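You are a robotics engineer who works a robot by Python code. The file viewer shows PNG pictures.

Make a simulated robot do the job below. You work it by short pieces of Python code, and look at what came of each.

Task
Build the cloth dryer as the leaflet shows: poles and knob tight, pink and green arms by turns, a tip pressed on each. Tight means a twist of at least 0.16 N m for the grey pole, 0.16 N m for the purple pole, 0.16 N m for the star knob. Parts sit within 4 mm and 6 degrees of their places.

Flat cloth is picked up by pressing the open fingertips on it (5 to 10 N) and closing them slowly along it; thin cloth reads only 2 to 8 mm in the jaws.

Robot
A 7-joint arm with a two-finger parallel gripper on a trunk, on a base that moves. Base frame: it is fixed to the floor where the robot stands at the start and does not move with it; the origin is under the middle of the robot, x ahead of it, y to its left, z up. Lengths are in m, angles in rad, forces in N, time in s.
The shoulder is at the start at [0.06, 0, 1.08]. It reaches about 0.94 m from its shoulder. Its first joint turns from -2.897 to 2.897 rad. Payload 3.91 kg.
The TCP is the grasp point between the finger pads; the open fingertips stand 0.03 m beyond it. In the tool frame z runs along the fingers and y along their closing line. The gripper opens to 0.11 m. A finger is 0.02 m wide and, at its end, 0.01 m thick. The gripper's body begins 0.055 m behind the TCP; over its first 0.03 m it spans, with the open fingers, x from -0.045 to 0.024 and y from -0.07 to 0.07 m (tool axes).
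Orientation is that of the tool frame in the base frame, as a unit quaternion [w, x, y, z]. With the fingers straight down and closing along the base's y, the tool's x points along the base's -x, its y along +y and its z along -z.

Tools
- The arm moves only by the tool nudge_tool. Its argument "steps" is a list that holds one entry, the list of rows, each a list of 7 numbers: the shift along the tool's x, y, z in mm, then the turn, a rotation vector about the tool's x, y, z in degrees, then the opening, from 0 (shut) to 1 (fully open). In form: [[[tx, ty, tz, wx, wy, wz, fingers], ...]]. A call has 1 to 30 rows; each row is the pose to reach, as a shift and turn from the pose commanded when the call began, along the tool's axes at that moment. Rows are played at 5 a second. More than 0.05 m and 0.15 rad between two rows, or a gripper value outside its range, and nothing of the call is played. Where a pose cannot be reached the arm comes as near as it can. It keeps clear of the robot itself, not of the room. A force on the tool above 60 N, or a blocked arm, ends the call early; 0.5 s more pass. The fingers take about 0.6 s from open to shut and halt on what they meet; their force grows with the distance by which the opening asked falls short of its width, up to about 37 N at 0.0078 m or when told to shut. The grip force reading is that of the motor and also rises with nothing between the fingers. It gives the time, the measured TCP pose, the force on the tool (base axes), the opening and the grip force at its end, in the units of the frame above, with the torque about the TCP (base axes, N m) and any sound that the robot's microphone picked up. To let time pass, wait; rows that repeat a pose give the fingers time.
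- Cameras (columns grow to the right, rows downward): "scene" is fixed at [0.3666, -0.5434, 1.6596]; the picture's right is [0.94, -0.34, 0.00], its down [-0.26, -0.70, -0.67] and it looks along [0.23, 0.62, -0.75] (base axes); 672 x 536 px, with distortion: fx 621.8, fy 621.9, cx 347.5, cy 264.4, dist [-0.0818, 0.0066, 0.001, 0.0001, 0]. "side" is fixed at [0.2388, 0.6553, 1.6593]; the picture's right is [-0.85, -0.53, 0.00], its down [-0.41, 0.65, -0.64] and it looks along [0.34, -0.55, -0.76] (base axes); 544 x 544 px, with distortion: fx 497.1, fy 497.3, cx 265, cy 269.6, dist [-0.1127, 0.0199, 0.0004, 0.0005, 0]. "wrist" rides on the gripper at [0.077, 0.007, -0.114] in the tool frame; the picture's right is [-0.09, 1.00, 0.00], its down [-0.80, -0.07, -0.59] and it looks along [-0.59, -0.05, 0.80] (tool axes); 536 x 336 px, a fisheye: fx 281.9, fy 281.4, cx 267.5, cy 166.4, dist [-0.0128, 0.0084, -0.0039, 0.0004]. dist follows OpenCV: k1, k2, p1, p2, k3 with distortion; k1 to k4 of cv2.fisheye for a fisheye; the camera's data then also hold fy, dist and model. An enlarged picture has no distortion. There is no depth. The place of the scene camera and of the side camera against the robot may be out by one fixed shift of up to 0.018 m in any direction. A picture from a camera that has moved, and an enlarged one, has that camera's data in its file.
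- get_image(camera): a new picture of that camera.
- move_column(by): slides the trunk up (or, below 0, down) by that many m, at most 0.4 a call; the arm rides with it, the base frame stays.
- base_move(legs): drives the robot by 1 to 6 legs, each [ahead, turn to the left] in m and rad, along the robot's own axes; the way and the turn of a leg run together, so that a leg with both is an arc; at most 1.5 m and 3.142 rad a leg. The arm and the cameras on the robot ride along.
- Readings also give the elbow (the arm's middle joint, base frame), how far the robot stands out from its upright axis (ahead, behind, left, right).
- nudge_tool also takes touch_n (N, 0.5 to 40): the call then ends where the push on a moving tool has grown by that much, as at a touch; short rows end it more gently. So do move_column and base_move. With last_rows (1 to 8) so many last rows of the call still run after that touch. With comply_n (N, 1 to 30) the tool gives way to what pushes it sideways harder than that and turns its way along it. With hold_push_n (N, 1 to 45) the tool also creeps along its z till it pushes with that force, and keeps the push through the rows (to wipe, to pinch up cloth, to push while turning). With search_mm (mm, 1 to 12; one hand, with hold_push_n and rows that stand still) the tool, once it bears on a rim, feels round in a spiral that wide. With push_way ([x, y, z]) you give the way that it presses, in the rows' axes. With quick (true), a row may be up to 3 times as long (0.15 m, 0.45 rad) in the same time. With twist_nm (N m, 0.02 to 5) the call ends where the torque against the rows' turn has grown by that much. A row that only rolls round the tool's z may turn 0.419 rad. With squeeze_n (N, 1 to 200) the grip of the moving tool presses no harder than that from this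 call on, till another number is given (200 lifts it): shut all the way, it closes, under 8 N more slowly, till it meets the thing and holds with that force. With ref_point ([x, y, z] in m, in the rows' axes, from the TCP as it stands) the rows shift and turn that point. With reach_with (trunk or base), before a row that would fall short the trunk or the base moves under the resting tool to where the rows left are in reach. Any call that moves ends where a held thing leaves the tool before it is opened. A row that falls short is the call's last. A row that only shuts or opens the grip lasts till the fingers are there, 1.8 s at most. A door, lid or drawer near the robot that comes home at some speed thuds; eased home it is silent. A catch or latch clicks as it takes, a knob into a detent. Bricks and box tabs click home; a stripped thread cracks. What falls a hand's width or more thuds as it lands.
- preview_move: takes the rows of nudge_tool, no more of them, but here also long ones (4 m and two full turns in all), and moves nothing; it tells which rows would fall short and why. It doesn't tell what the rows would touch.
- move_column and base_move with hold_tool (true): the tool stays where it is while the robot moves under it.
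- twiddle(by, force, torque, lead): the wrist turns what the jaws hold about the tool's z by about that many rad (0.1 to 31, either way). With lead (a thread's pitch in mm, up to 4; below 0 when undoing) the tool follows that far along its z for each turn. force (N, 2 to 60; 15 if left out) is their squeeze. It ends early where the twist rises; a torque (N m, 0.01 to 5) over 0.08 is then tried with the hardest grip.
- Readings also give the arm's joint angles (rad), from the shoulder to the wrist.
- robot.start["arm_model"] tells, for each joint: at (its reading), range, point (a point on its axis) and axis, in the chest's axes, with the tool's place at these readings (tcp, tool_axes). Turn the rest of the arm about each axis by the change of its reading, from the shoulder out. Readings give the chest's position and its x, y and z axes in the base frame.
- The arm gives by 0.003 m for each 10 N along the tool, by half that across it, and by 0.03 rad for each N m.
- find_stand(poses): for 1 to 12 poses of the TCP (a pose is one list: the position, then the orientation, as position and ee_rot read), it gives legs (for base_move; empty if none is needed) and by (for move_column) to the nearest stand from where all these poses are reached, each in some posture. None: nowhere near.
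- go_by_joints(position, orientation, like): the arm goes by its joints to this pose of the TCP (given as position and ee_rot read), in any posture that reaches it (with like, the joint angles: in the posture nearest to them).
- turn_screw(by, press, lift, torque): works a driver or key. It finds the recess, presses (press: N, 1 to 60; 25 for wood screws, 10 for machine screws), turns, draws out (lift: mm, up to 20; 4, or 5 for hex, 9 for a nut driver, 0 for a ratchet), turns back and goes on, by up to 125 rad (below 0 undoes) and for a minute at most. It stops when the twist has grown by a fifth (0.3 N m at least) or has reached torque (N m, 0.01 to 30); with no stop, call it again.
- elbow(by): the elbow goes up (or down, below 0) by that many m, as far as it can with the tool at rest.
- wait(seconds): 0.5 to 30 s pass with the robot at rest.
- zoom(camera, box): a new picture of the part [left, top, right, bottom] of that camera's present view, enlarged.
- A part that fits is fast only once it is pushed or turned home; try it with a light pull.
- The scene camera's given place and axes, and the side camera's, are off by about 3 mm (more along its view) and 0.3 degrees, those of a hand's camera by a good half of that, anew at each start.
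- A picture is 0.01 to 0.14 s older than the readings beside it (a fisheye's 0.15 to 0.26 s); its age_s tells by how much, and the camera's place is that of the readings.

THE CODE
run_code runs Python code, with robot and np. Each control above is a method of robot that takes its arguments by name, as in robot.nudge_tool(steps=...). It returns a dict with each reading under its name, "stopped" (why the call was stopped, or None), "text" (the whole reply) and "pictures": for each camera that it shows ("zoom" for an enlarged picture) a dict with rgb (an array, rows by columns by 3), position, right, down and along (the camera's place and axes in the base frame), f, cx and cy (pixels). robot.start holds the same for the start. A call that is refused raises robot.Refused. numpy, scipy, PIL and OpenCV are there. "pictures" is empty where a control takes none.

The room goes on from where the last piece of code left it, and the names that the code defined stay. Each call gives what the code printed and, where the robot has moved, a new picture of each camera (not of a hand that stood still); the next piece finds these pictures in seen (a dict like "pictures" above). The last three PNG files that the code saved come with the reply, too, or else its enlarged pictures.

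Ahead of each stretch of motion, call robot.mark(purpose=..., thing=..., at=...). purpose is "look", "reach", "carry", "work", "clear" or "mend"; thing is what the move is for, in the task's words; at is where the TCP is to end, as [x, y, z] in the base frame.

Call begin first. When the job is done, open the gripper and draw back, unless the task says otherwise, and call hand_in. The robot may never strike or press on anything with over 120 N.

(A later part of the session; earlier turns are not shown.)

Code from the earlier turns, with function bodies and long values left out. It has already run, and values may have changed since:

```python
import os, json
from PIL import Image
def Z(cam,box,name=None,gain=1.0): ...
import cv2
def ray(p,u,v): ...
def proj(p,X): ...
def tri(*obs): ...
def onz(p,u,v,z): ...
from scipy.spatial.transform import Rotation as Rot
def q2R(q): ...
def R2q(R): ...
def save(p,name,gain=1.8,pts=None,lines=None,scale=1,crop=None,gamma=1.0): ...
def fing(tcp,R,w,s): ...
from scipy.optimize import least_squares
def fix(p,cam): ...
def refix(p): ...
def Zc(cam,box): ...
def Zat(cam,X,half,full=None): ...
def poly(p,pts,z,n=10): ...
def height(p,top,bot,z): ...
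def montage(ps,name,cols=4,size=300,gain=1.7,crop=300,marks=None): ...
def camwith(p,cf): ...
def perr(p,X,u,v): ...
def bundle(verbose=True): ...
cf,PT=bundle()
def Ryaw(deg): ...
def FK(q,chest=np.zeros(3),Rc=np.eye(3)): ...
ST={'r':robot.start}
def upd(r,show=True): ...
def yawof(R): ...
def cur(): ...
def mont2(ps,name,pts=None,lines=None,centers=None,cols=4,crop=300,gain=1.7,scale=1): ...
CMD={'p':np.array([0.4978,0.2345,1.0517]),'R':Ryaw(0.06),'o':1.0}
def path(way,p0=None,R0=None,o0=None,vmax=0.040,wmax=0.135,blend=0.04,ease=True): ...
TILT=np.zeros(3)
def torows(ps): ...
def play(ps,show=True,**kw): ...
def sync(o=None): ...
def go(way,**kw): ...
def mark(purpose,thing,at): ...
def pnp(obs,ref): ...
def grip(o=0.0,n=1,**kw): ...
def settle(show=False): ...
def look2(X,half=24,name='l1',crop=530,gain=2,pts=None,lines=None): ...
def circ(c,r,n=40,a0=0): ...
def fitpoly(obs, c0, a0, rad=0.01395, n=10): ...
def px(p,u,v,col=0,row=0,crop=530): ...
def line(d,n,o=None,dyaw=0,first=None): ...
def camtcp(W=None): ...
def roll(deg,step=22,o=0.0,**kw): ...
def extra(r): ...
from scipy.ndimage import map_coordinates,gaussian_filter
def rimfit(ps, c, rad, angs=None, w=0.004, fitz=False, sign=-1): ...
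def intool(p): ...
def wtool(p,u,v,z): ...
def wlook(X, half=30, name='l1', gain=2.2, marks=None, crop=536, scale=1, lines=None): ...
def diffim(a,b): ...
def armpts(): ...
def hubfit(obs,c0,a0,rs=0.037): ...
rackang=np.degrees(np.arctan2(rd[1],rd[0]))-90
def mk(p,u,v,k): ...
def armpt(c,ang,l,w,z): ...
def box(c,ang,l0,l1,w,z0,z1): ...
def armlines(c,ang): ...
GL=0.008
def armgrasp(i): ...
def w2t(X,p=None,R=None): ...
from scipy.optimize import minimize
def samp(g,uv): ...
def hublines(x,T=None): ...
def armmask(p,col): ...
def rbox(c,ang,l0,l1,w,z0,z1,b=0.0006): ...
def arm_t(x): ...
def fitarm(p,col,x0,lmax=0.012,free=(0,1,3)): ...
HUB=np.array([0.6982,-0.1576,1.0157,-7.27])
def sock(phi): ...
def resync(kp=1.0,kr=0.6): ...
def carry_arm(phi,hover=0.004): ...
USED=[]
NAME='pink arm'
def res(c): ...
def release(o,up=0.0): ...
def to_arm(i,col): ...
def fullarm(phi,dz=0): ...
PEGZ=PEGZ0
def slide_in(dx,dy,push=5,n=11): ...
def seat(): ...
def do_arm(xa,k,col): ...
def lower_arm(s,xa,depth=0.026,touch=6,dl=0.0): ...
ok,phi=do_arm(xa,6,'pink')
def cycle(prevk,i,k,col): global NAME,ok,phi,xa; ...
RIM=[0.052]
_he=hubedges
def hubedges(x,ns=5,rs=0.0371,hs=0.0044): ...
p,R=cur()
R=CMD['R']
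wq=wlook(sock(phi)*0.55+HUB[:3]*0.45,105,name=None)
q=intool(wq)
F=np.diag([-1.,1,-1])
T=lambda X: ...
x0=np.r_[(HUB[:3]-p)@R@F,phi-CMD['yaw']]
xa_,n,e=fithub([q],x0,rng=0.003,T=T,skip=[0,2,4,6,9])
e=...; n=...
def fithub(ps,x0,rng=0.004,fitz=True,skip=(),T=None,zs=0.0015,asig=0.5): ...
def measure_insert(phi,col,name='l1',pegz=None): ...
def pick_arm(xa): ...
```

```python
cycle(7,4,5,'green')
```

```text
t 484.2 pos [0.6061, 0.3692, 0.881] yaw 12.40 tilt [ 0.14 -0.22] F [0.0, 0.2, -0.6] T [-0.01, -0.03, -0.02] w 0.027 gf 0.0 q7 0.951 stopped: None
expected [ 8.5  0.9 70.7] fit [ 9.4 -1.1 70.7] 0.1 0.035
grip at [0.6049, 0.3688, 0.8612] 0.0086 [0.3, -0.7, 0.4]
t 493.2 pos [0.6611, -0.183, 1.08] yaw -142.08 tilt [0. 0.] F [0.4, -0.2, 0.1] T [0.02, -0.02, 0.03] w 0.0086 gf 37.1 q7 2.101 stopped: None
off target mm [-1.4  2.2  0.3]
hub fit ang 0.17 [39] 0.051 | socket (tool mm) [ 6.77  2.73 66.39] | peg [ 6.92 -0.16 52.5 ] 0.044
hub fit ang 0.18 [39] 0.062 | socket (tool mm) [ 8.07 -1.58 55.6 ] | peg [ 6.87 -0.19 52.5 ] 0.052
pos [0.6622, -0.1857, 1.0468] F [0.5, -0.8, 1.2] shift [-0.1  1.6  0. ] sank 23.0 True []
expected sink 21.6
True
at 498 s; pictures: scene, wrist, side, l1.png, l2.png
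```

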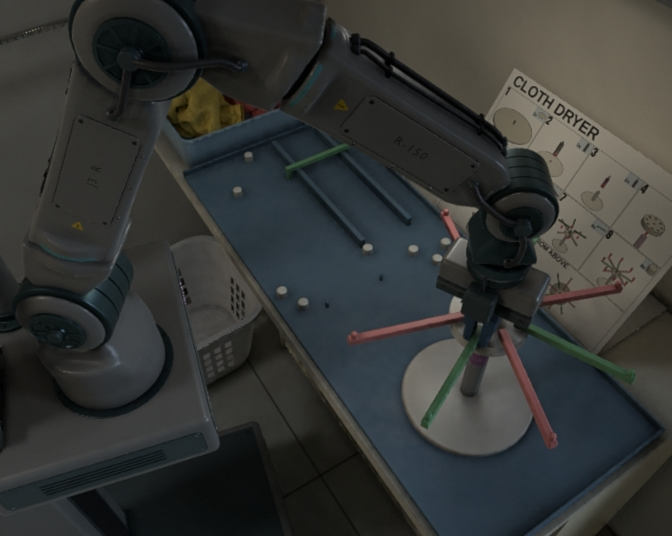

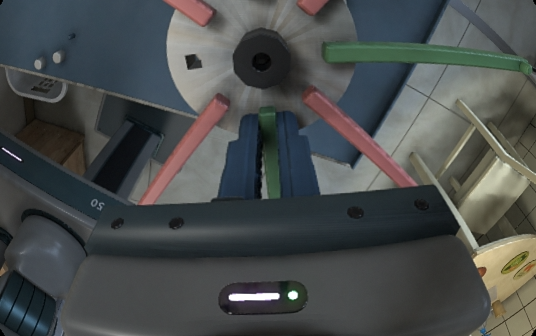

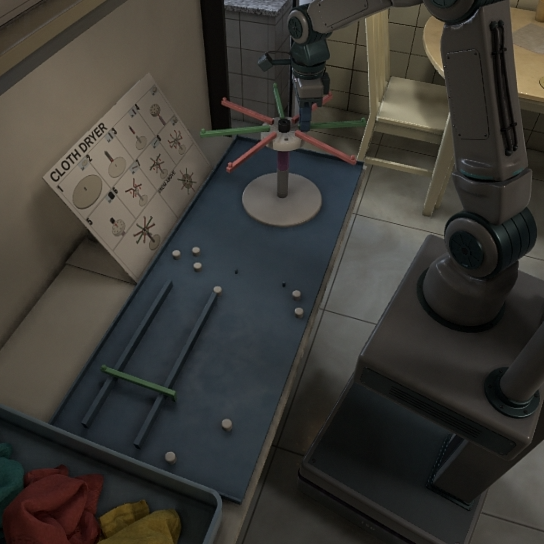

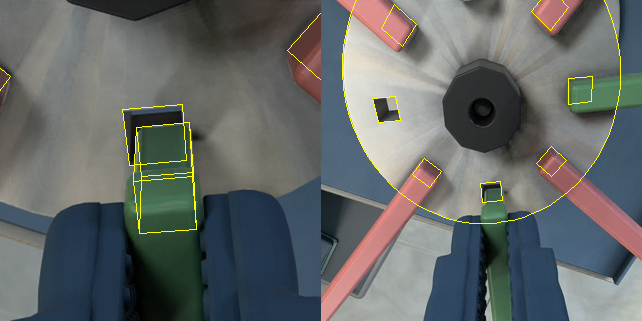

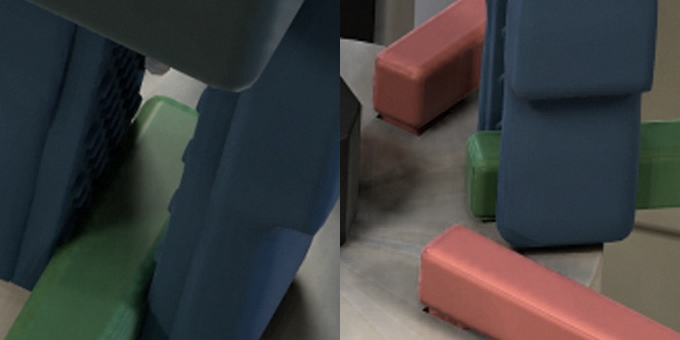

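```python
cycle(5,5,3,'green')
```

```text
t 505.1 pos [0.6002, 0.4146, 0.8808] yaw 12.17 tilt [0.11 0.01] F [0.6, -0.2, 0.2] T [0.03, -0.02, 0.01] w 0.0268 gf 0.1 q7 1.04 stopped: None
expected [12.3  0.2 70.5] fit [14.1 -1.8 70.5] 0.19 0.05
grip at [0.5948, 0.4111, 0.864] 0.0089 [0.1, 0.1, 0.3]
t 512.7 pos [0.6684, -0.1226, 1.0774] yaw 127.64 tilt [-0.21  0.1 ] F [0.8, 0.0, -0.7] T [-0.03, -0.05, -0.01] w 0.0089 gf 37.2 q7 -2.077 stopped: None
off target mm [-2.2 -0.7 -2.3]
hub fit ang 0.25 [21] 0.041 | socket (tool mm) [ 8.93 -0.87 63.87] | peg [ 7.23 -0.15 52.5 ] 0.106
Traceback (most recent call last):
  File "code72", line 1, in <module>
    cycle(5,5,3,'green')
    ~~~~~^^^^^^^^^^^^^^^
  File "code67", line 9, in cycle
    ok,phi=do_arm(xa,k,col); print(ok)
           ~~~~~~^^^^^^^^^^
  File "code64", line 25, in do_arm
    s,xp,xh=measure_insert(phi,col)
            ~~~~~~~~~~~~~~^^^^^^^^^
  File "code69", line 48, in measure_insert
    assert c<0.09 and n[0]>15 and e<0.2
           ^^^^^^^^^^^^^^^^^^^^^^^^^^^^
AssertionError
at 513 s; pictures: scene, wrist, side, l1.png
```

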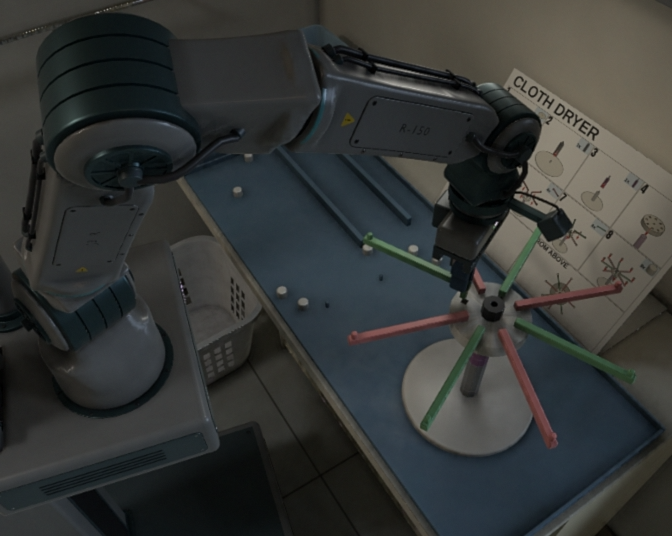

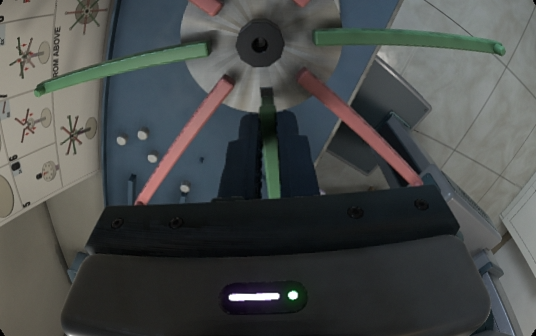

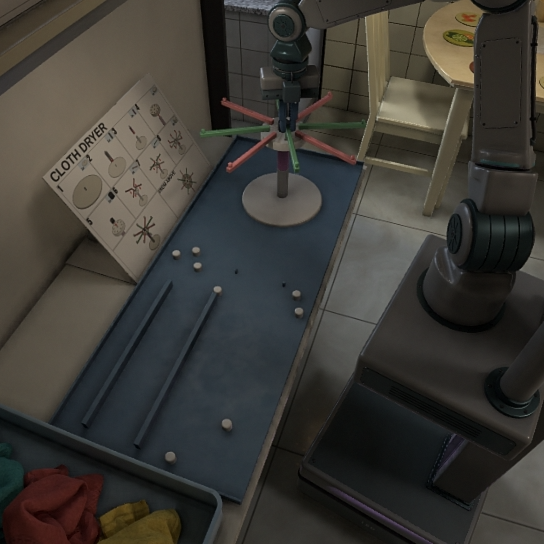

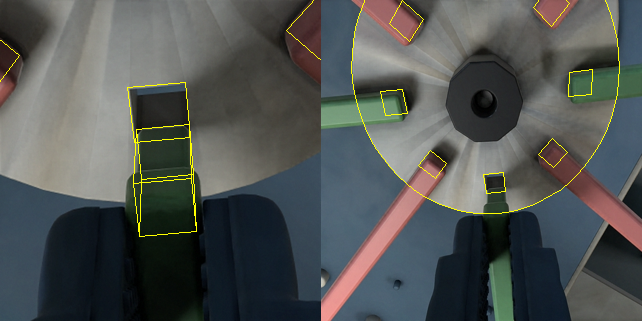

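```python
phi=HUB[3]+135
import inspect
def measure_insert2(phi,col):
    try: return measure_insert(phi,col,pegz=0.053)
    except AssertionError as ex:
        tb=ex.__traceback__
        while tb.tb_next: tb=tb.tb_next
        L=tb.tb_frame.f_locals; assert L['c']<0.14 and L['e']<0.2
        return L['s'],L['xa'],L['xh']
s,xp,xh=measure_insert2(phi,'green')
d=CMD['R']@np.array([s[0]-xp[0]-0.0003,s[1]-xp[1],0]); d[2]=0
mark('carry',NAME,CMD['p']+d+[0,0,-(s[2]-xp[2]-0.0035)])
r=play(line([0,0,-(s[2]-xp[2]-0.0035)],3,first=d),show=False); r=settle()
s,xp,xh=measure_insert2(phi,'green')
assert np.linalg.norm(s[:2]-xp[:2])<0.004
r,sank=lower_arm(s,xp,depth=0.028,touch=8,dl=-0.0003)
print('expected sink',round((s[2]-xp[2]+0.0185)*1000,1))
la,lb=look2(sock(phi)+[0,0,.006],half=22,name='l2',gain=1.8,crop=340)
```

```text
hub fit ang 0.25 [21] 0.044 | socket (tool mm) [ 8.99 -0.86 63.87] | peg [ 7.03 -0.17 53.  ] 0.102
hub fit ang 0.25 [22] 0.031 | socket (tool mm) [ 6.03  0.06 58.18] | peg [ 7.05 -0.08 53.  ] 0.109
pos [0.6716, -0.1227, 1.0701] F [0.0, -1.0, 1.1] shift [-0.9  1.   0. ] sank 2.6 True []
expected sink 23.7
at 516 s; pictures: scene, wrist, side, l1.png, l2.png
```

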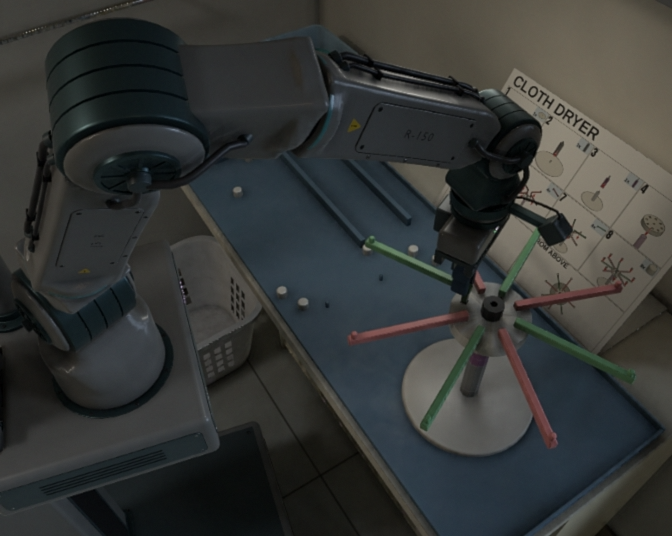

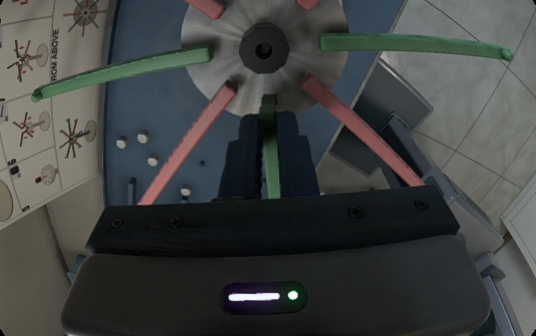

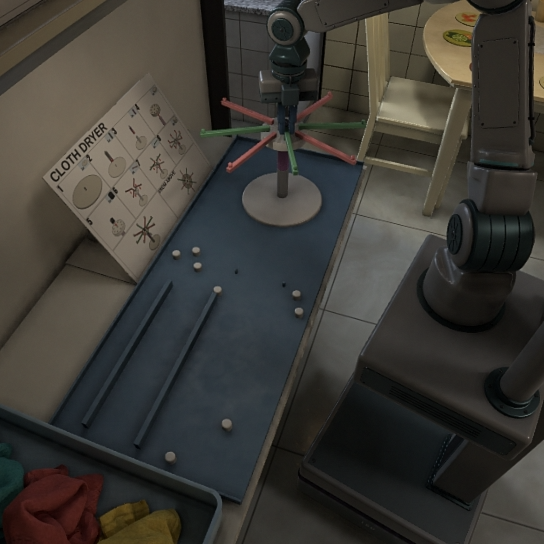

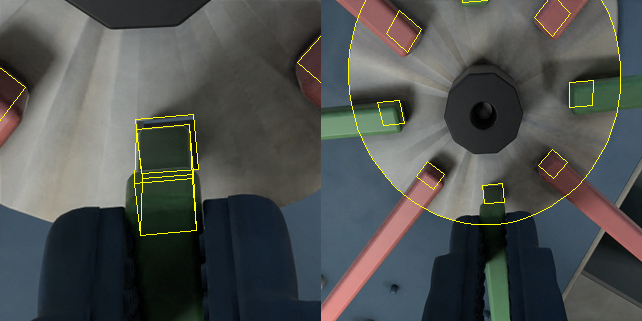

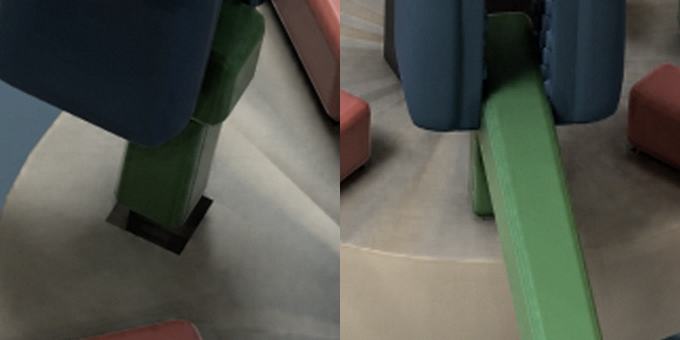

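```python
r=settle()
s,xp,xh=measure_insert2(phi,'green')
dx=(s[0]-(xp[0]-(s[2]-0.0002-xp[2])*0.42))*1000; dy=(s[1]-xp[1])*1000; print(dx,dy)
assert abs(dx)<3.5 and abs(dy)<3.5
sank=slide_in(dx,dy,push=5,n=12)
if sank>0.014: seat()
la,lb=look2(sock(phi)+[0,0,.006],half=22,name='l2',gain=1.8,crop=340)
```

```text
hub fit ang 0.29 [22] 0.041 | socket (tool mm) [ 7.16  1.42 56.4 ] | peg [ 7.05 -0.09 53.  ] 0.109
1.4628286139646502 1.5042141566400726
t 519.6 pos [0.6714, -0.1245, 1.0513] yaw 127.64 tilt [-0.21  0.1 ] F [-0.1, 0.0, 2.3] T [-0.02, -0.03, -0.01] w 0.0089 gf 36.6 q7 -2.053 stopped: None
sank 18.9 ['mean force: [-0.14, 0.23, -0.04]']
seated at [0.6712, -0.124, 1.0513] True []
at 521 s; pictures: scene, wrist, side, l1.png, l2.png
```

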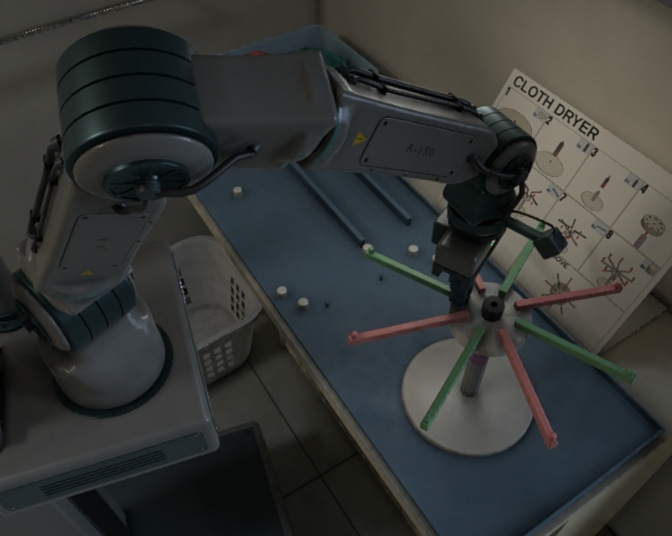

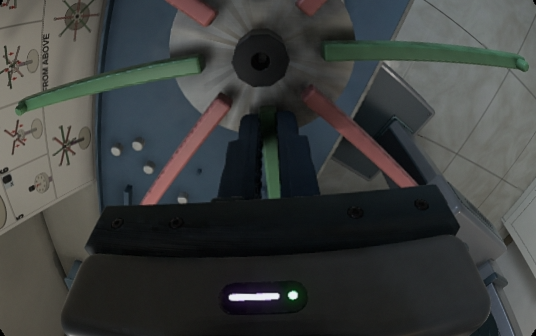

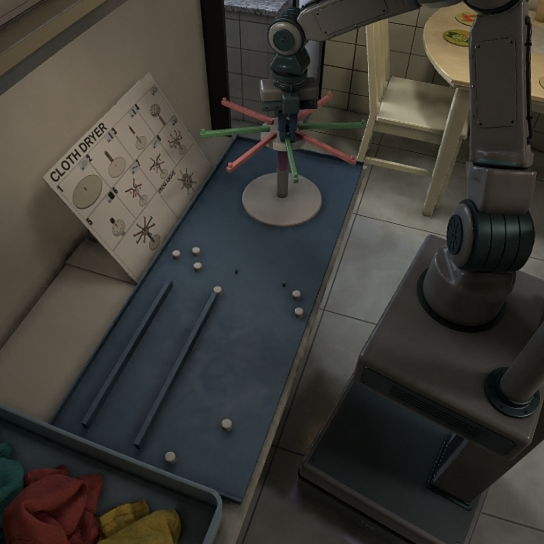

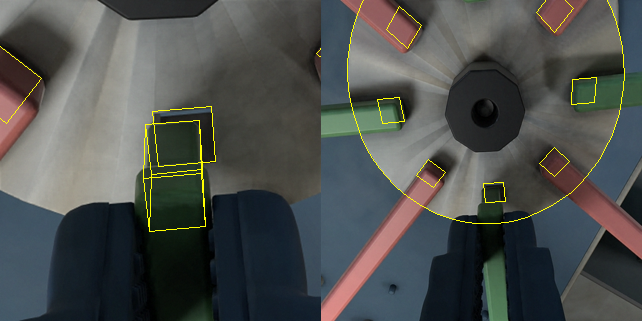

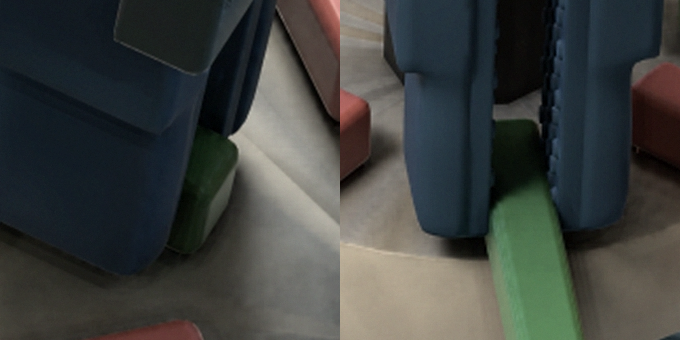

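```python
PH=[((HUB[3]+45*k+180)%360)-180 for k in range(8)]
PINg=[armpt(sock(ph),ph,0.14,0,0.019-0.003) for ph in PH]
pz1=[Zat('scene',X,20) for X in PINg]; pz2=[Zat('side',X,17) for X in PINg]
mont2(pz1,'l1',centers=PINg,crop=200,scale=1.25,gain=1.7); mont2(pz2,'l2',centers=PINg,crop=200,scale=1.25,gain=1.7)
```

```text
at 521 s; pictures: l1.png, l2.png
```

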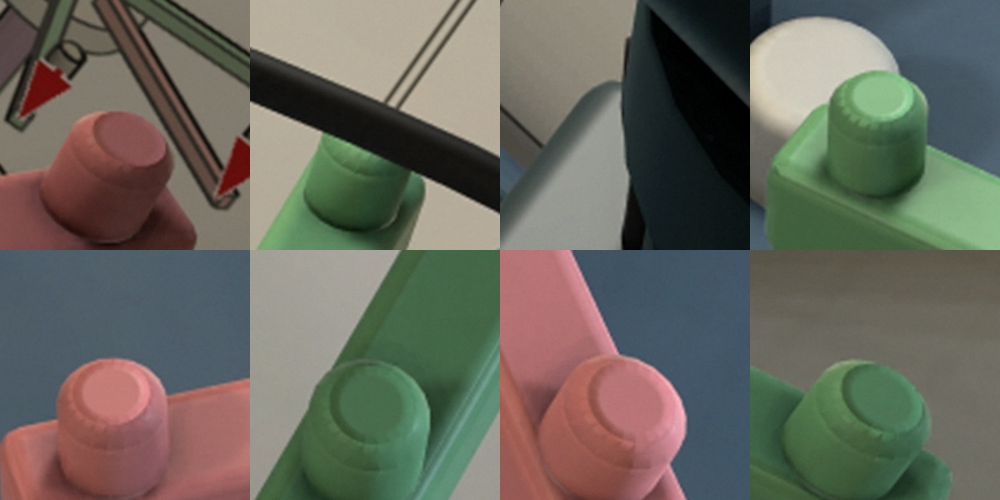

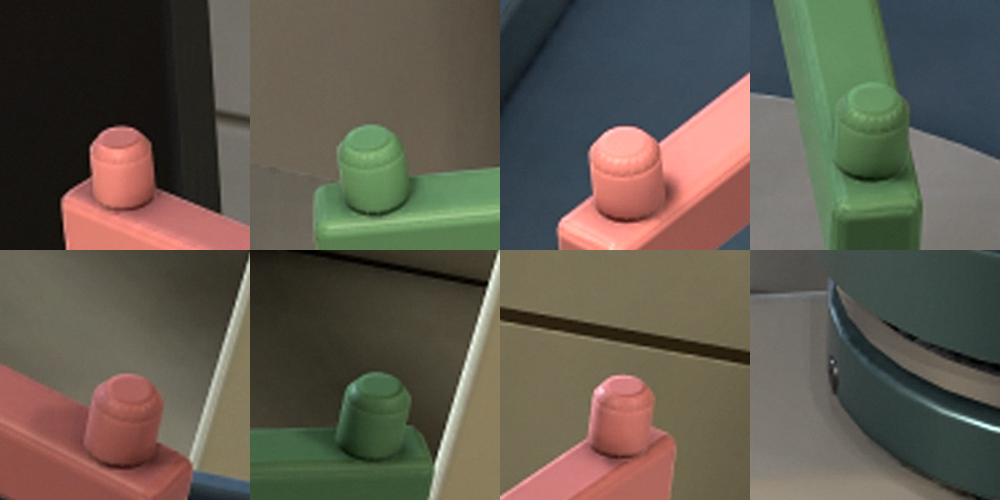

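```python
def t2(p,u,v,s=1.25): return (p,(u+.5)/s-.5+p['off'][0],(v+.5)/s-.5+p['off'][1])
o1={0:(130,138),3:(132,95),4:(112,141),5:(116,152),6:(133,146),7:(132,146)}
o2={0:(121,136),1:(118,136),2:(125,140),3:(122,98),4:(128,135),5:(128,134),6:(125,135)}
PIN={}
for k in range(8):
    if k in o1 and k in o2: X,e=tri(t2(pz1[k],*o1[k]),t2(pz2[k],*o2[k]))
    elif k in o2: X,e=onz(*t2(pz2[k],*o2[k]),1.029),None
    else: X,e=onz(*t2(pz1[k],*o1[k]),1.029),None
    PIN[k]=X; v=X-HUB[:3]; print(k,round(PH[k],1),X,e,'r %.4f ang %.2f'%(np.linalg.norm(v[:2]),np.degrees(np.arctan2(v[1],v[0]))))
o=t2(pz2[2],590,160); print('pin dia',np.linalg.norm(onz(*t2(pz2[2],89,160),1.025)-onz(*t2(pz2[2],162,160),1.025)))
z=Zc('scene',[330,90,600,310]); save(z,'l1',2)
z=Zc('side',[220,0,360,140]); save(z,'l2',2)
```

```text
0 -7.3 [ 0.8749 -0.1802  1.0299] [0.0081 0.0081] r 0.1782 ang -7.27
1 37.7 [ 0.8405 -0.0501  1.029 ] None r 0.1784 ang 37.07
2 82.7 [0.7216 0.0174 1.029 ] None r 0.1765 ang 82.39
3 127.7 [ 0.5904 -0.0175  1.0352] [0.1138 0.1138] r 0.1767 ang 127.58
4 172.7 [ 0.5218 -0.1352  1.0305] [0.3621 0.3621] r 0.1778 ang 172.78
5 -142.3 [ 0.5576 -0.2668  1.0302] [0.4134 0.4134] r 0.1780 ang -142.17
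6 -97.3 [ 0.6763 -0.3342  1.03  ] [0.0392 0.0392] r 0.1779 ang -97.07
7 -52.3 [ 0.8079 -0.2981  1.029 ] None r 0.1783 ang -52.04
pin dia 0.008095014973099003
at 521 s; pictures: l1.png, l2.png
```

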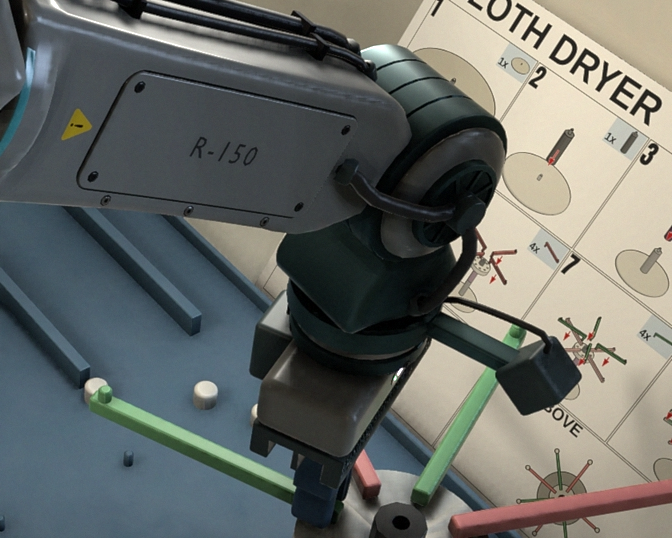

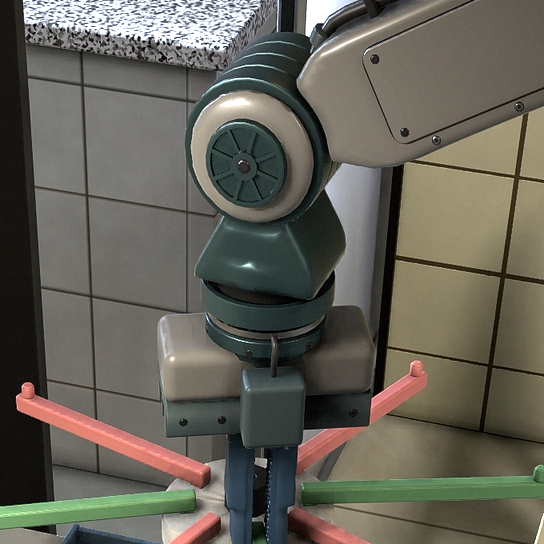

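```python
USED.append(3); CMD['R']=Ryaw(CMD['yaw'])
release(0.18)
mark('clear','green arm',CMD['p']+[0,0,0.07])
r=upd(robot.move_column(by=0.07)); print(r['trunk travel left (down, up)'])
CMD['p']=CMD['p']+[0,0,0.07]; resync(0.7,0.5)
def tiphull(c,r=0.009,h=0.0143,b=0.0025):
    # c: centre of the top face in the tool frame (z along the tool)
    out=[]
    for a in np.radians([0,30,60,90]):
        rr=r-b+b*np.sin(a); out.append(circ([c[0],c[1],c[2]+b-b*np.cos(a)],rr,36))
    out.append(circ([c[0],c[1],c[2]+h-0.0005],r,36)); out.append(circ([c[0],c[1],c[2]+h],r-0.0005,36))
    return np.vstack(out)
def rend(q,parts,shape):
    im=np.zeros(shape,np.uint8)
    for Bx in parts:
        h=cv2.convexHull(np.round(proj(q,Bx)*16).astype(np.int32)); cv2.fillConvexPoly(im,h,255,cv2.LINE_AA,4)
    return im/255.
def fingerboxes(w,m=0.0008):
    out=[]
    for s in (1,-1):
        out.append(np.array([[x,s*y,z] for x in (-.011-m,.010+m) for y in (w/2-m,w/2+.011+m) for z in (-.05,.030+m)]))
        out.append(np.array([[x,s*y,z] for x in (-.012-m,.012+m) for y in (w/2,w/2+.016+m) for z in (-.05,.013+m)]))
    return out
def nm(cost,n,steps=(2,0.5)):
    y=np.zeros(n)
    for st in steps: y=minimize(cost,y,method='Nelder-Mead',options=dict(initial_simplex=np.vstack([y,y+st*np.eye(n)]),xatol=0.02,fatol=1)).x
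    return y
def fittip(p,x0,w,free=(0,1)):
    q=intool(p); a=gaussian_filter(p['rgb'].astype(float),(0.8,0.8,0))+3
    s=np.log(a[...,0]/a[...,2]); 
    roi=(rend(q,[tiphull(np.array(x0)-[0,0,.002],0.015,0.018)],s.shape)>0.5)&(rend(q,fingerboxes(w),s.shape)<0.1)
    lo,hi=np.percentile(s[roi],[8,85]); M=np.clip((s-(lo+hi)/2)/(0.5*(hi-lo))+.5,0,1)
    def X(y):
        x=np.array(x0,float); x[list(free)]+=y*1e-3; return x
    cost=lambda y:np.abs(rend(q,[tiphull(X(y))],s.shape)-M)[roi].sum()
    y=nm(cost,len(free)); return X(y),round(cost(y)/M[roi].sum(),3)
def hull2(q,P):
    uv=proj(q,P); i=cv2.convexHull(uv.astype(np.float32),returnPoints=False)[:,0]; return P[np.r_[i,i[0]]]
TIP={i:PT['tip%d'%i].copy() for i in range(8)}
def see_tip(i,name='l3',w=None):
    w=w or ST['r']['grip_width']
    wq=wlook(TIP[i]-[0,0,.005],32,name=None); x0=w2t(TIP[i]); xt,c=fittip(wq,x0,w)
    print('tip expected',np.round(x0*1000,1),'fit',np.round(xt*1000,1),c)
    save(intool(wq),name,2,lines=[hull2(intool(wq),tiphull(xt))],scale=0.5)
    return xt,c
def to_tip(i,yaw,via):
    global TILT
    TILT=np.zeros(3); t=TIP[i]; p0=CMD['p'].copy(); y0=CMD['yaw']
    mark('reach','tip',[*t[:2],0.8415])
    way=[] if p0[2]>1.10 else [([*p0[:2],1.11],y0,None)]
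    way+=[([*via,1.11],yaw,0.3),([*via,0.95],yaw,0.3),([*t[:2],0.90],yaw,0.3),([*t[:2],0.866],yaw,0.3)]
    r=go(way,blend=0.035,show=False); r=settle(True)
    return see_tip(i)
NAME='tip'
xt,c=to_tip(4,15,[0.765,0.14]); print(ST['r']['joint angles'],ST['r']['elbow'])
```

```text
t 522.8 pos [0.6718, -0.1243, 1.12] yaw 127.64 tilt [ 0.05 -0.15] F [0.5, -0.1, -0.7] T [0.02, -0.02, 0.03] w 0.0203 gf 0.1 q7 -2.047 stopped: None
[-0.597, 0.013]
t 528.3 pos [0.7669, 0.1032, 0.8656] yaw 14.95 tilt [-0.26  0.2 ] F [0.6, -0.4, 0.2] T [-0.01, 0.05, 0.02] w 0.0327 gf 0.0 q7 0.284 stopped: None
tip expected [-3.3 -2.1 42.8] fit [-2.6 -4.  42.8] 0.037
[0.049, 0.988, 0.346, 1.599, -0.485, 0.646, 0.284] [0.5564, -0.0063, 1.331]
at 528 s; pictures: scene, wrist, side, l3.png
```

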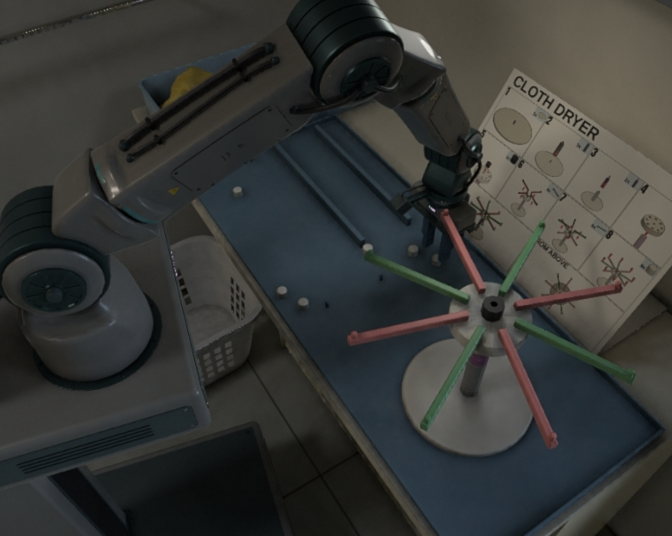

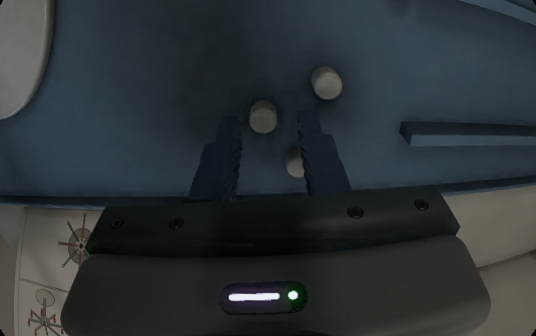

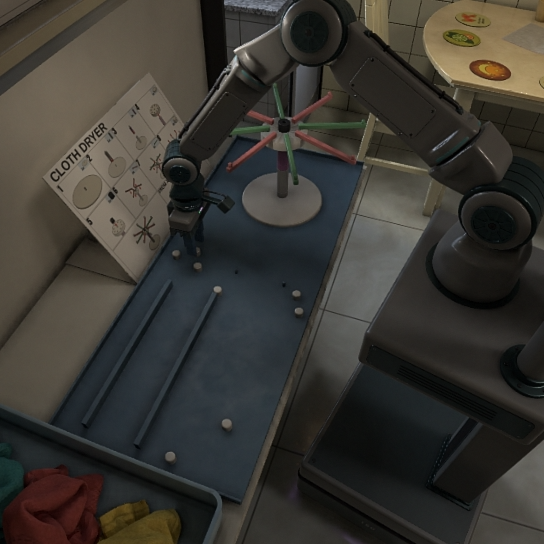

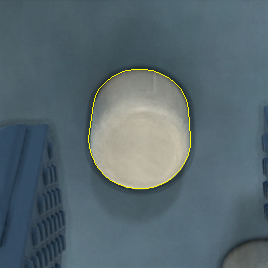

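```python
pts=armpts(); seg=np.linspace(pts[4],pts[5],50); print('forearm axis to arm end',np.min(np.linalg.norm(seg-[0,0,.025]-(PIN[2]+[0,.006,0]),axis=1)))
def pick_tip(xt,i):
    global TIPT
    zc=CMD['p'][2]; resync(); CMD['p'][2]=(zc+CMD['p'][2])/2
    d=CMD['R']@np.array([xt[0],xt[1],0]); tgt=np.r_[CMD['p'][:2]+d[:2],0.8415]; y=CMD['yaw']
    mark('reach','tip',tgt)
    ps=path([([*tgt[:2],0.857],y,0.29),(tgt,y,0.28)],vmax=0.012,blend=0.005)
    r=play(ps,touch_n=6,show=False)
    assert not r['stopped']
    r=grip(0.0,show=False); print('grip at',r['position'],r['grip_width'],r['force'])
    assert 0.014<r['grip_width']<0.021
    wq=wlook(TIP[i]-[0,0,.005],26,name=None)
    zt=(r['position'][2]*0.6+0.8415*0.4)-0.8228
    TIPT,c=fittip(wq,[0,-0.0001,zt],0.018,free=(0,)); print('tip in hand',np.round(TIPT*1000,2),c)
    save(intool(wq),'l3',2,lines=[hull2(intool(wq),tiphull(TIPT))],scale=0.5)
DROOP=2.4
def pintilt(k):
    a=np.radians(PH[k]); return np.array([-np.sin(a),np.cos(a),0])*np.radians(DROOP)
def carry_tip(k,yaw,via,hover=0.014):
    global TILT
    TILT=pintilt(k); Rp=Rot.from_rotvec(TILT).as_matrix()@Ryaw(yaw)
    tgt=PIN[k]-Rp@(TIPT+[0,0,0.0143+hover]); p0=CMD['p'].copy(); y0=CMD['yaw']
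    mark('carry','tip',tgt)
    way=[([*p0[:2],0.89],y0,0),([*via,0.95],y0,0),([*via,1.115],y0,0),([*tgt[:2],1.115],yaw,0),(tgt,yaw,0)]
    ps=path(way,blend=0.03)
    r=play(ps,show=False); r=settle(True); resync()
    print('off target mm',np.round((np.array(r['position'])-tgt)*1000,1))
def endparts(x):
    # x: pin top centre in the tool frame, arm heading relative to the tool
    T=arm_t(x)
    pin=np.vstack([circ([0,0,0],.0025,24),circ([0,0,-.0018],.00405,24),circ([0,0,-.009],.00405,24)])
    return [T(rbox(np.zeros(3),0,-.045,.006,.005,-.019,-.009,0.0008)),T(pin)]
def fitpin(p,col,x0,free=(0,1)):
    q=intool(p); M=armmask(p,col); sh=M.shape
    occ=rend(q,fingerboxes(0.018)+[tiphull(TIPT-[0,0,.001],0.0099,0.0163)],sh)
    roi=(rend(q,[arm_t(x0)(rbox(np.zeros(3),0,-.022,.016,.015,-.019,-.0))],sh)>0.5)&(occ<0.05)
    def X(y):
        x=np.array(x0,float); x[list(free)]+=y*1e-3; return x
    cost=lambda y:np.abs(rend(q,endparts(X(y)),sh)-M)[roi].sum()
    y=nm(cost,len(free),(3,1,0.4)); return X(y),round(cost(y)/max(M[roi].sum(),1),3)
def measure_pin(k,zpin=None,name='l1'):
    p,_=cur(); R=CMD['R']; col='green' if k%2 else 'pink'
    x0=np.r_[(PIN[k]-p)@R,-(PH[k]-CMD['yaw'])]
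    if zpin: x0[2]=zpin
    wq=wlook(p+R@[0.004,0,0.045],36,name=None)
    xp,c=fitpin(wq,col,x0); q=intool(wq)
    print('pin expected',np.round(x0[:3]*1000,1),'fit',np.round(xp[:3]*1000,2),c,'| tip',np.round(TIPT*1000,2))
    save(q,name,2,lines=[hull2(q,P) for P in endparts(xp)]+[hull2(q,tiphull(TIPT))],scale=0.7)
    return xp,c
PIN[3]=np.array([0.5895,-0.0165,1.030])
for k in (1,2,7):
    o=t2(pz2[k],*o2[k]) if k in o2 else t2(pz1[k],*o1[k]); PIN[k]=onz(*o,1.0301)
pick_tip(xt,4)
k=2
carry_tip(k,0,[0.765,0.14])
xp,c=measure_pin(k)
def tipworld(): p,_=cur(); return (CMD['R']@tiphull(TIPT).T).T+p
def look_tip(k,name='l2',crop=400):
    a=Zat('scene',PIN[k]+[0,0,.008],22); b=Zat('side',PIN[k]+[0,0,.008],19)
    mont2([a,b],name,cols=2,crop=crop,gain=1.9,lines=[[hull2(p,tipworld())] for p in (a,b)],pts=[[PIN[k]]]*2); return a,b
la,lb=look_tip(k)
```

```text
forearm axis to arm end 0.08752748795406246
grip at [0.7733, 0.1004, 0.8403] 0.0165 [0.4, -0.1, -0.3]
tip in hand [ 3.06 -0.1  17.98] 0.042
t 533.9 pos [0.7283, 0.0198, 1.0758] yaw 0.11 tilt [-0.11 -2.63] F [0.7, 0.3, -0.4] T [-0.01, -0.03, 0.0] w 0.0165 gf 37.4 q7 0.288 stopped: None
off target mm [ 4.3 -0.7 -0.5]
pin expected [ 7.4  0.8 45.7] fit [ 7.84  2.12 45.74] 0.049 | tip [ 3.06 -0.1  17.98]
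at 534 s; pictures: scene, wrist, side, l3.png, l1.png, l2.png
```

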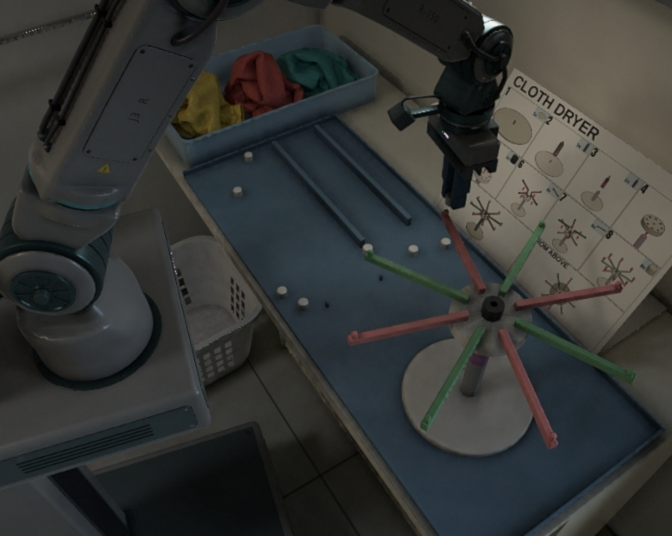

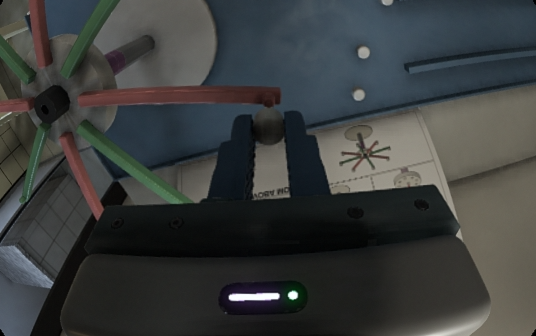

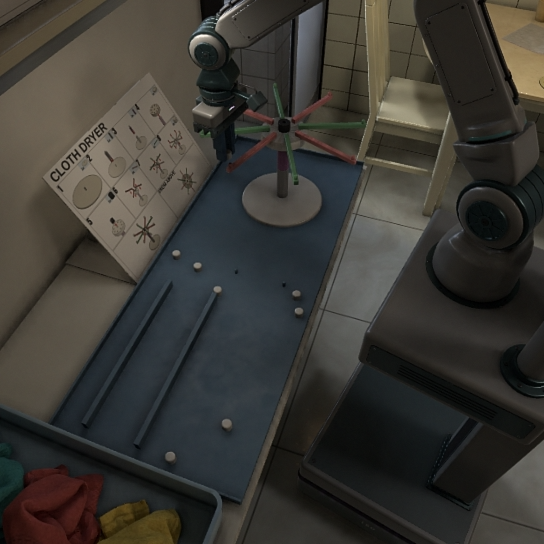

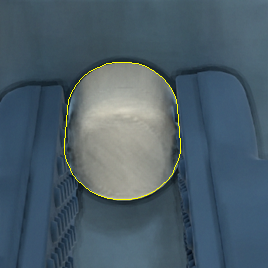

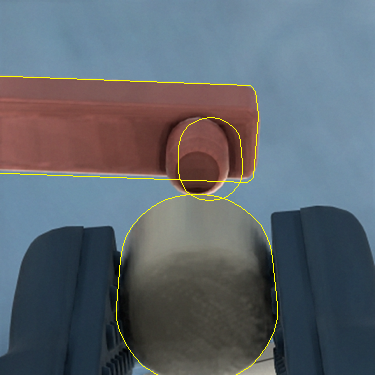

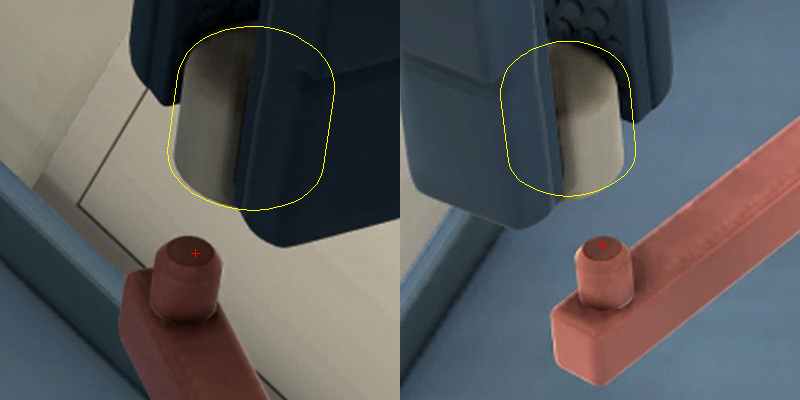

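```python
def endparts(x):
    T=arm_t(x)
    pin=np.vstack([circ([0,0,0],.0025,24),circ([0,0,-.0022],.004,24),circ([0,0,-.0085],.004,24)])
    return [T(rbox(np.zeros(3),0,-.045,.0078,.005,-.0185,-.0085,0.0008)),T(pin)]
xp,c=measure_pin(k,name='l3')
def approach_tip(xp,k,gap=0.0035):
    dz=xp[2]-(TIPT[2]+0.0143)-gap
    d=CMD['R']@np.array([xp[0]-TIPT[0],xp[1]-TIPT[1],0]); dn=CMD['R']@np.array([0,0,dz])
    mark('carry','tip',CMD['p']+d+dn)
    r=play(line(dn,3,first=d),show=False); r=settle(True)
    return measure_pin(k,zpin=(xp[2]-dz)*0.5+0.5*((PIN[k]-np.array(r['position']))@CMD['R'])[2])
xp,c=approach_tip(xp,k)
la,lb=look_tip(k)
```

```text
pin expected [ 7.4  0.8 45.7] fit [ 8.27  0.35 45.74] 0.047 | tip [ 3.06 -0.1  17.98]
t 535.4 pos [0.7204, 0.0205, 1.0662] yaw 0.11 tilt [-0.11 -2.63] F [-0.1, -0.6, -0.3] T [-0.01, 0.01, 0.0] w 0.0165 gf 37.3 q7 0.297 stopped: None
pin expected [-0.4 -0.4 36. ] fit [ 2.   -0.57 35.97] 0.005 | tip [ 3.06 -0.1  17.98]
at 535 s; pictures: scene, wrist, side, l3.png, l1.png, l2.png
```

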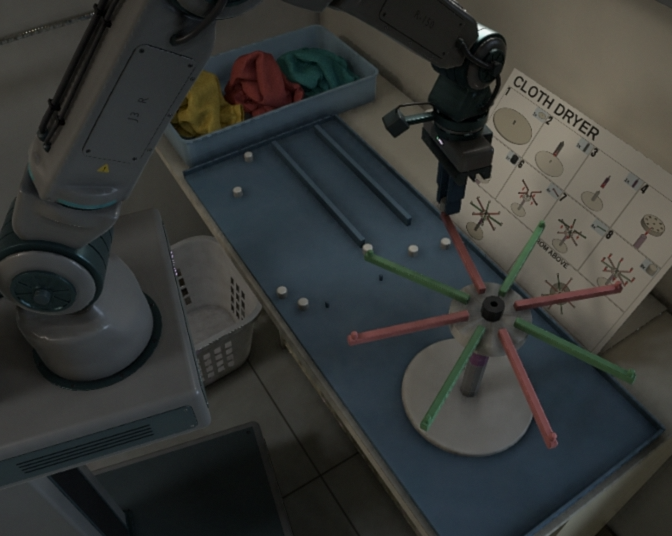

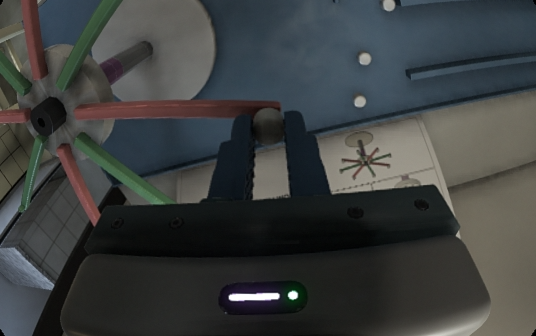

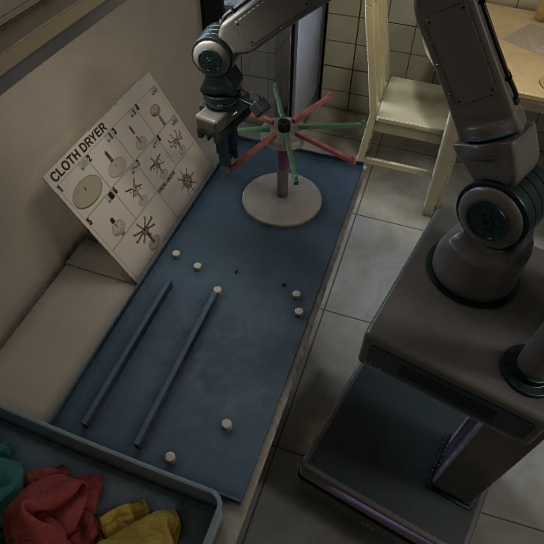

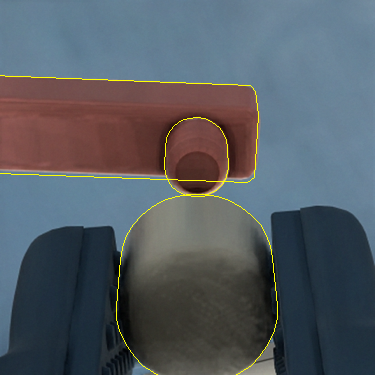

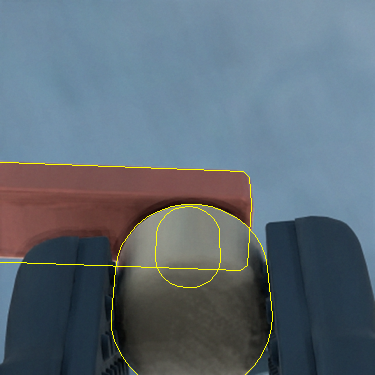

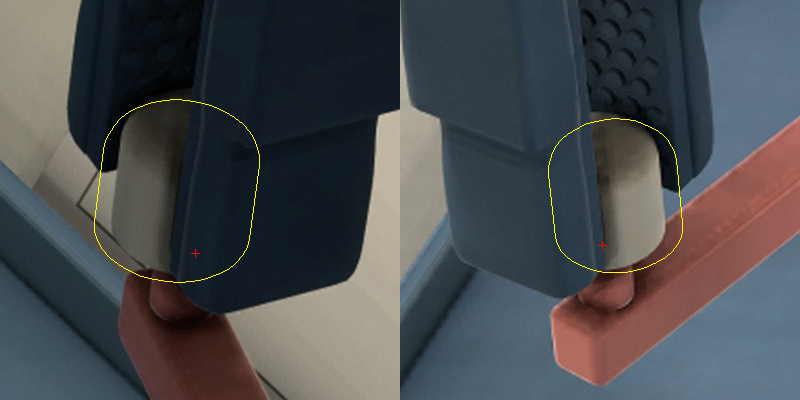

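```python
def lower_tip(dx,dy,depth=0.016,touch=4):
    mark('work','tip',CMD['p']+CMD['R']@np.array([dx/1000,dy/1000,0.013]))
    z0=ST['r']['position'][2]; n=int(depth/0.0015)
    rows=[[dx,dy,0.5,0,0,0,0]]+[[dx,dy,depth*1000*(i+1)/n,0,0,0,0] for i in range(n)]
    r=upd(robot.nudge_tool(steps=[rows],touch_n=touch),False); sync(0)
    print('pos',r['position'],'F',r['force'],'sank',round((z0-r['position'][2])*1000,1),r['stopped'] and r['stopped'][:18],[l for l in extra(r) if not l.startswith(('joint','stopped'))]); return z0-r['position'][2]
sank=lower_tip(-0.75,-0.45)
la,lb=look_tip(k)
```

```text
pos [0.7222, 0.0211, 1.0553] F [-0.6, 3.0, 1.8] sank 10.9 stopped in row 11: []
at 538 s; pictures: scene, wrist, side, l2.png
```

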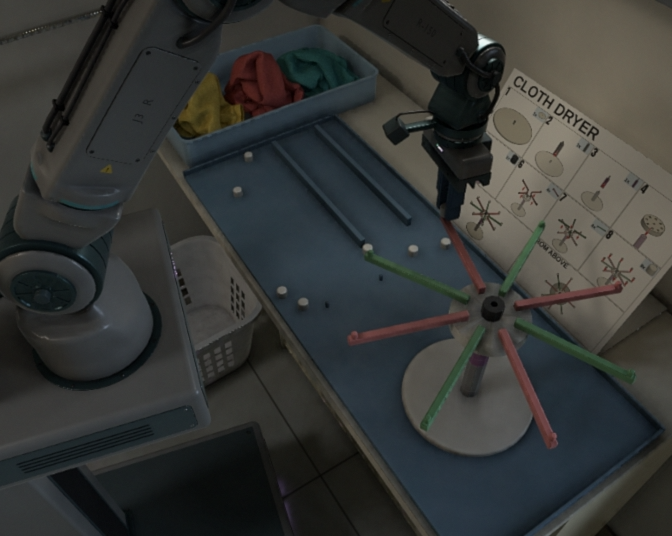

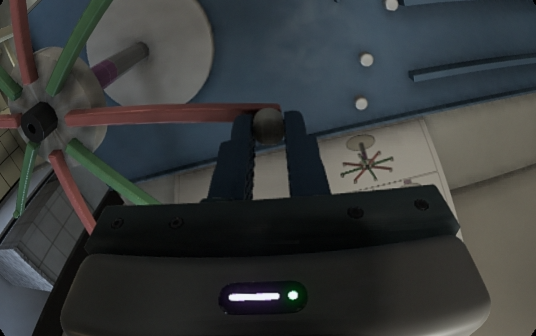

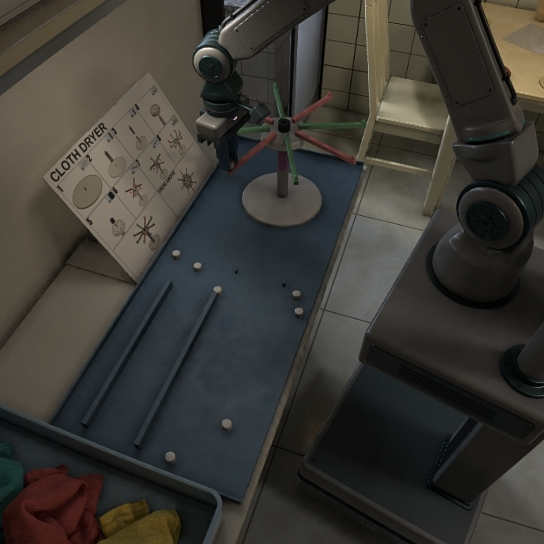

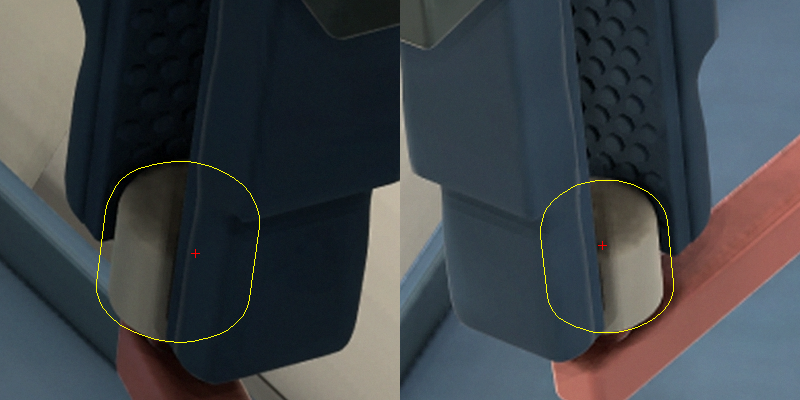

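```python
def knobshift(ref=None):
    a=Zat('scene',[*HUB[:2],1.03],20); b=Zat('side',[*HUB[:2],1.03],17)
    if ref is None: return (a,b)
    out=[]
    for p,q in zip((a,b),ref):
        g=lambda x:np.log(x['rgb'].astype(np.float32).mean(2)+10)
        A_,B_=g(p),g(q); Hh,Ww=A_.shape; tpl=B_[Hh//2-150:Hh//2+150,Ww//2-150:Ww//2+150]
        m=cv2.matchTemplate(A_,tpl,cv2.TM_CCOEFF_NORMED); _,mx,_,loc=cv2.minMaxLoc(m)
        sc=p['f']/np.linalg.norm(HUB[:3]-p['position'])/1000
        out.append((np.round((np.array(loc)-[Ww//2-150,Hh//2-150])/sc,2),round(mx,2)))
    return out
KREF=knobshift()
xh2,n,e=fithub([Zat('scene',HUB[:3],46),Zat('side',HUB[:3],36)],HUB,rng=0.002,skip=range(8),asig=0.02); print('hub',xh2,n,e)
def push(F,n=6):
    z0=ST['r']['position'][2]
    r=upd(robot.nudge_tool(steps=[[[0,0,0,0,0,0,0]]*n],hold_push_n=F),False); sync(0)
    print('push',F,'pos',r['position'],'F',r['force'],'T',r['torque'],'sank',round((z0-r['position'][2])*1000,1),r['stopped'],[l for l in extra(r) if not l.startswith(('joint','stopped'))],'knob shift',knobshift(KREF))
push(6)
la,lb=look_tip(k)
```

```text
hub [ 0.6982 -0.1577  1.0158 -7.27  ] [23, 11] 0.052
push 6 pos [0.7218, 0.0206, 1.0527] F [0.5, 4.5, 3.5] T [0.15, -0.05, -0.02] sank 2.6 None ['mean force: [0.6, 3.8, 2.92]'] knob shift [(array([0., 0.]), 0.99), (array([0., 0.]), 1.0)]
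at 540 s; pictures: scene, wrist, side, l2.png
```

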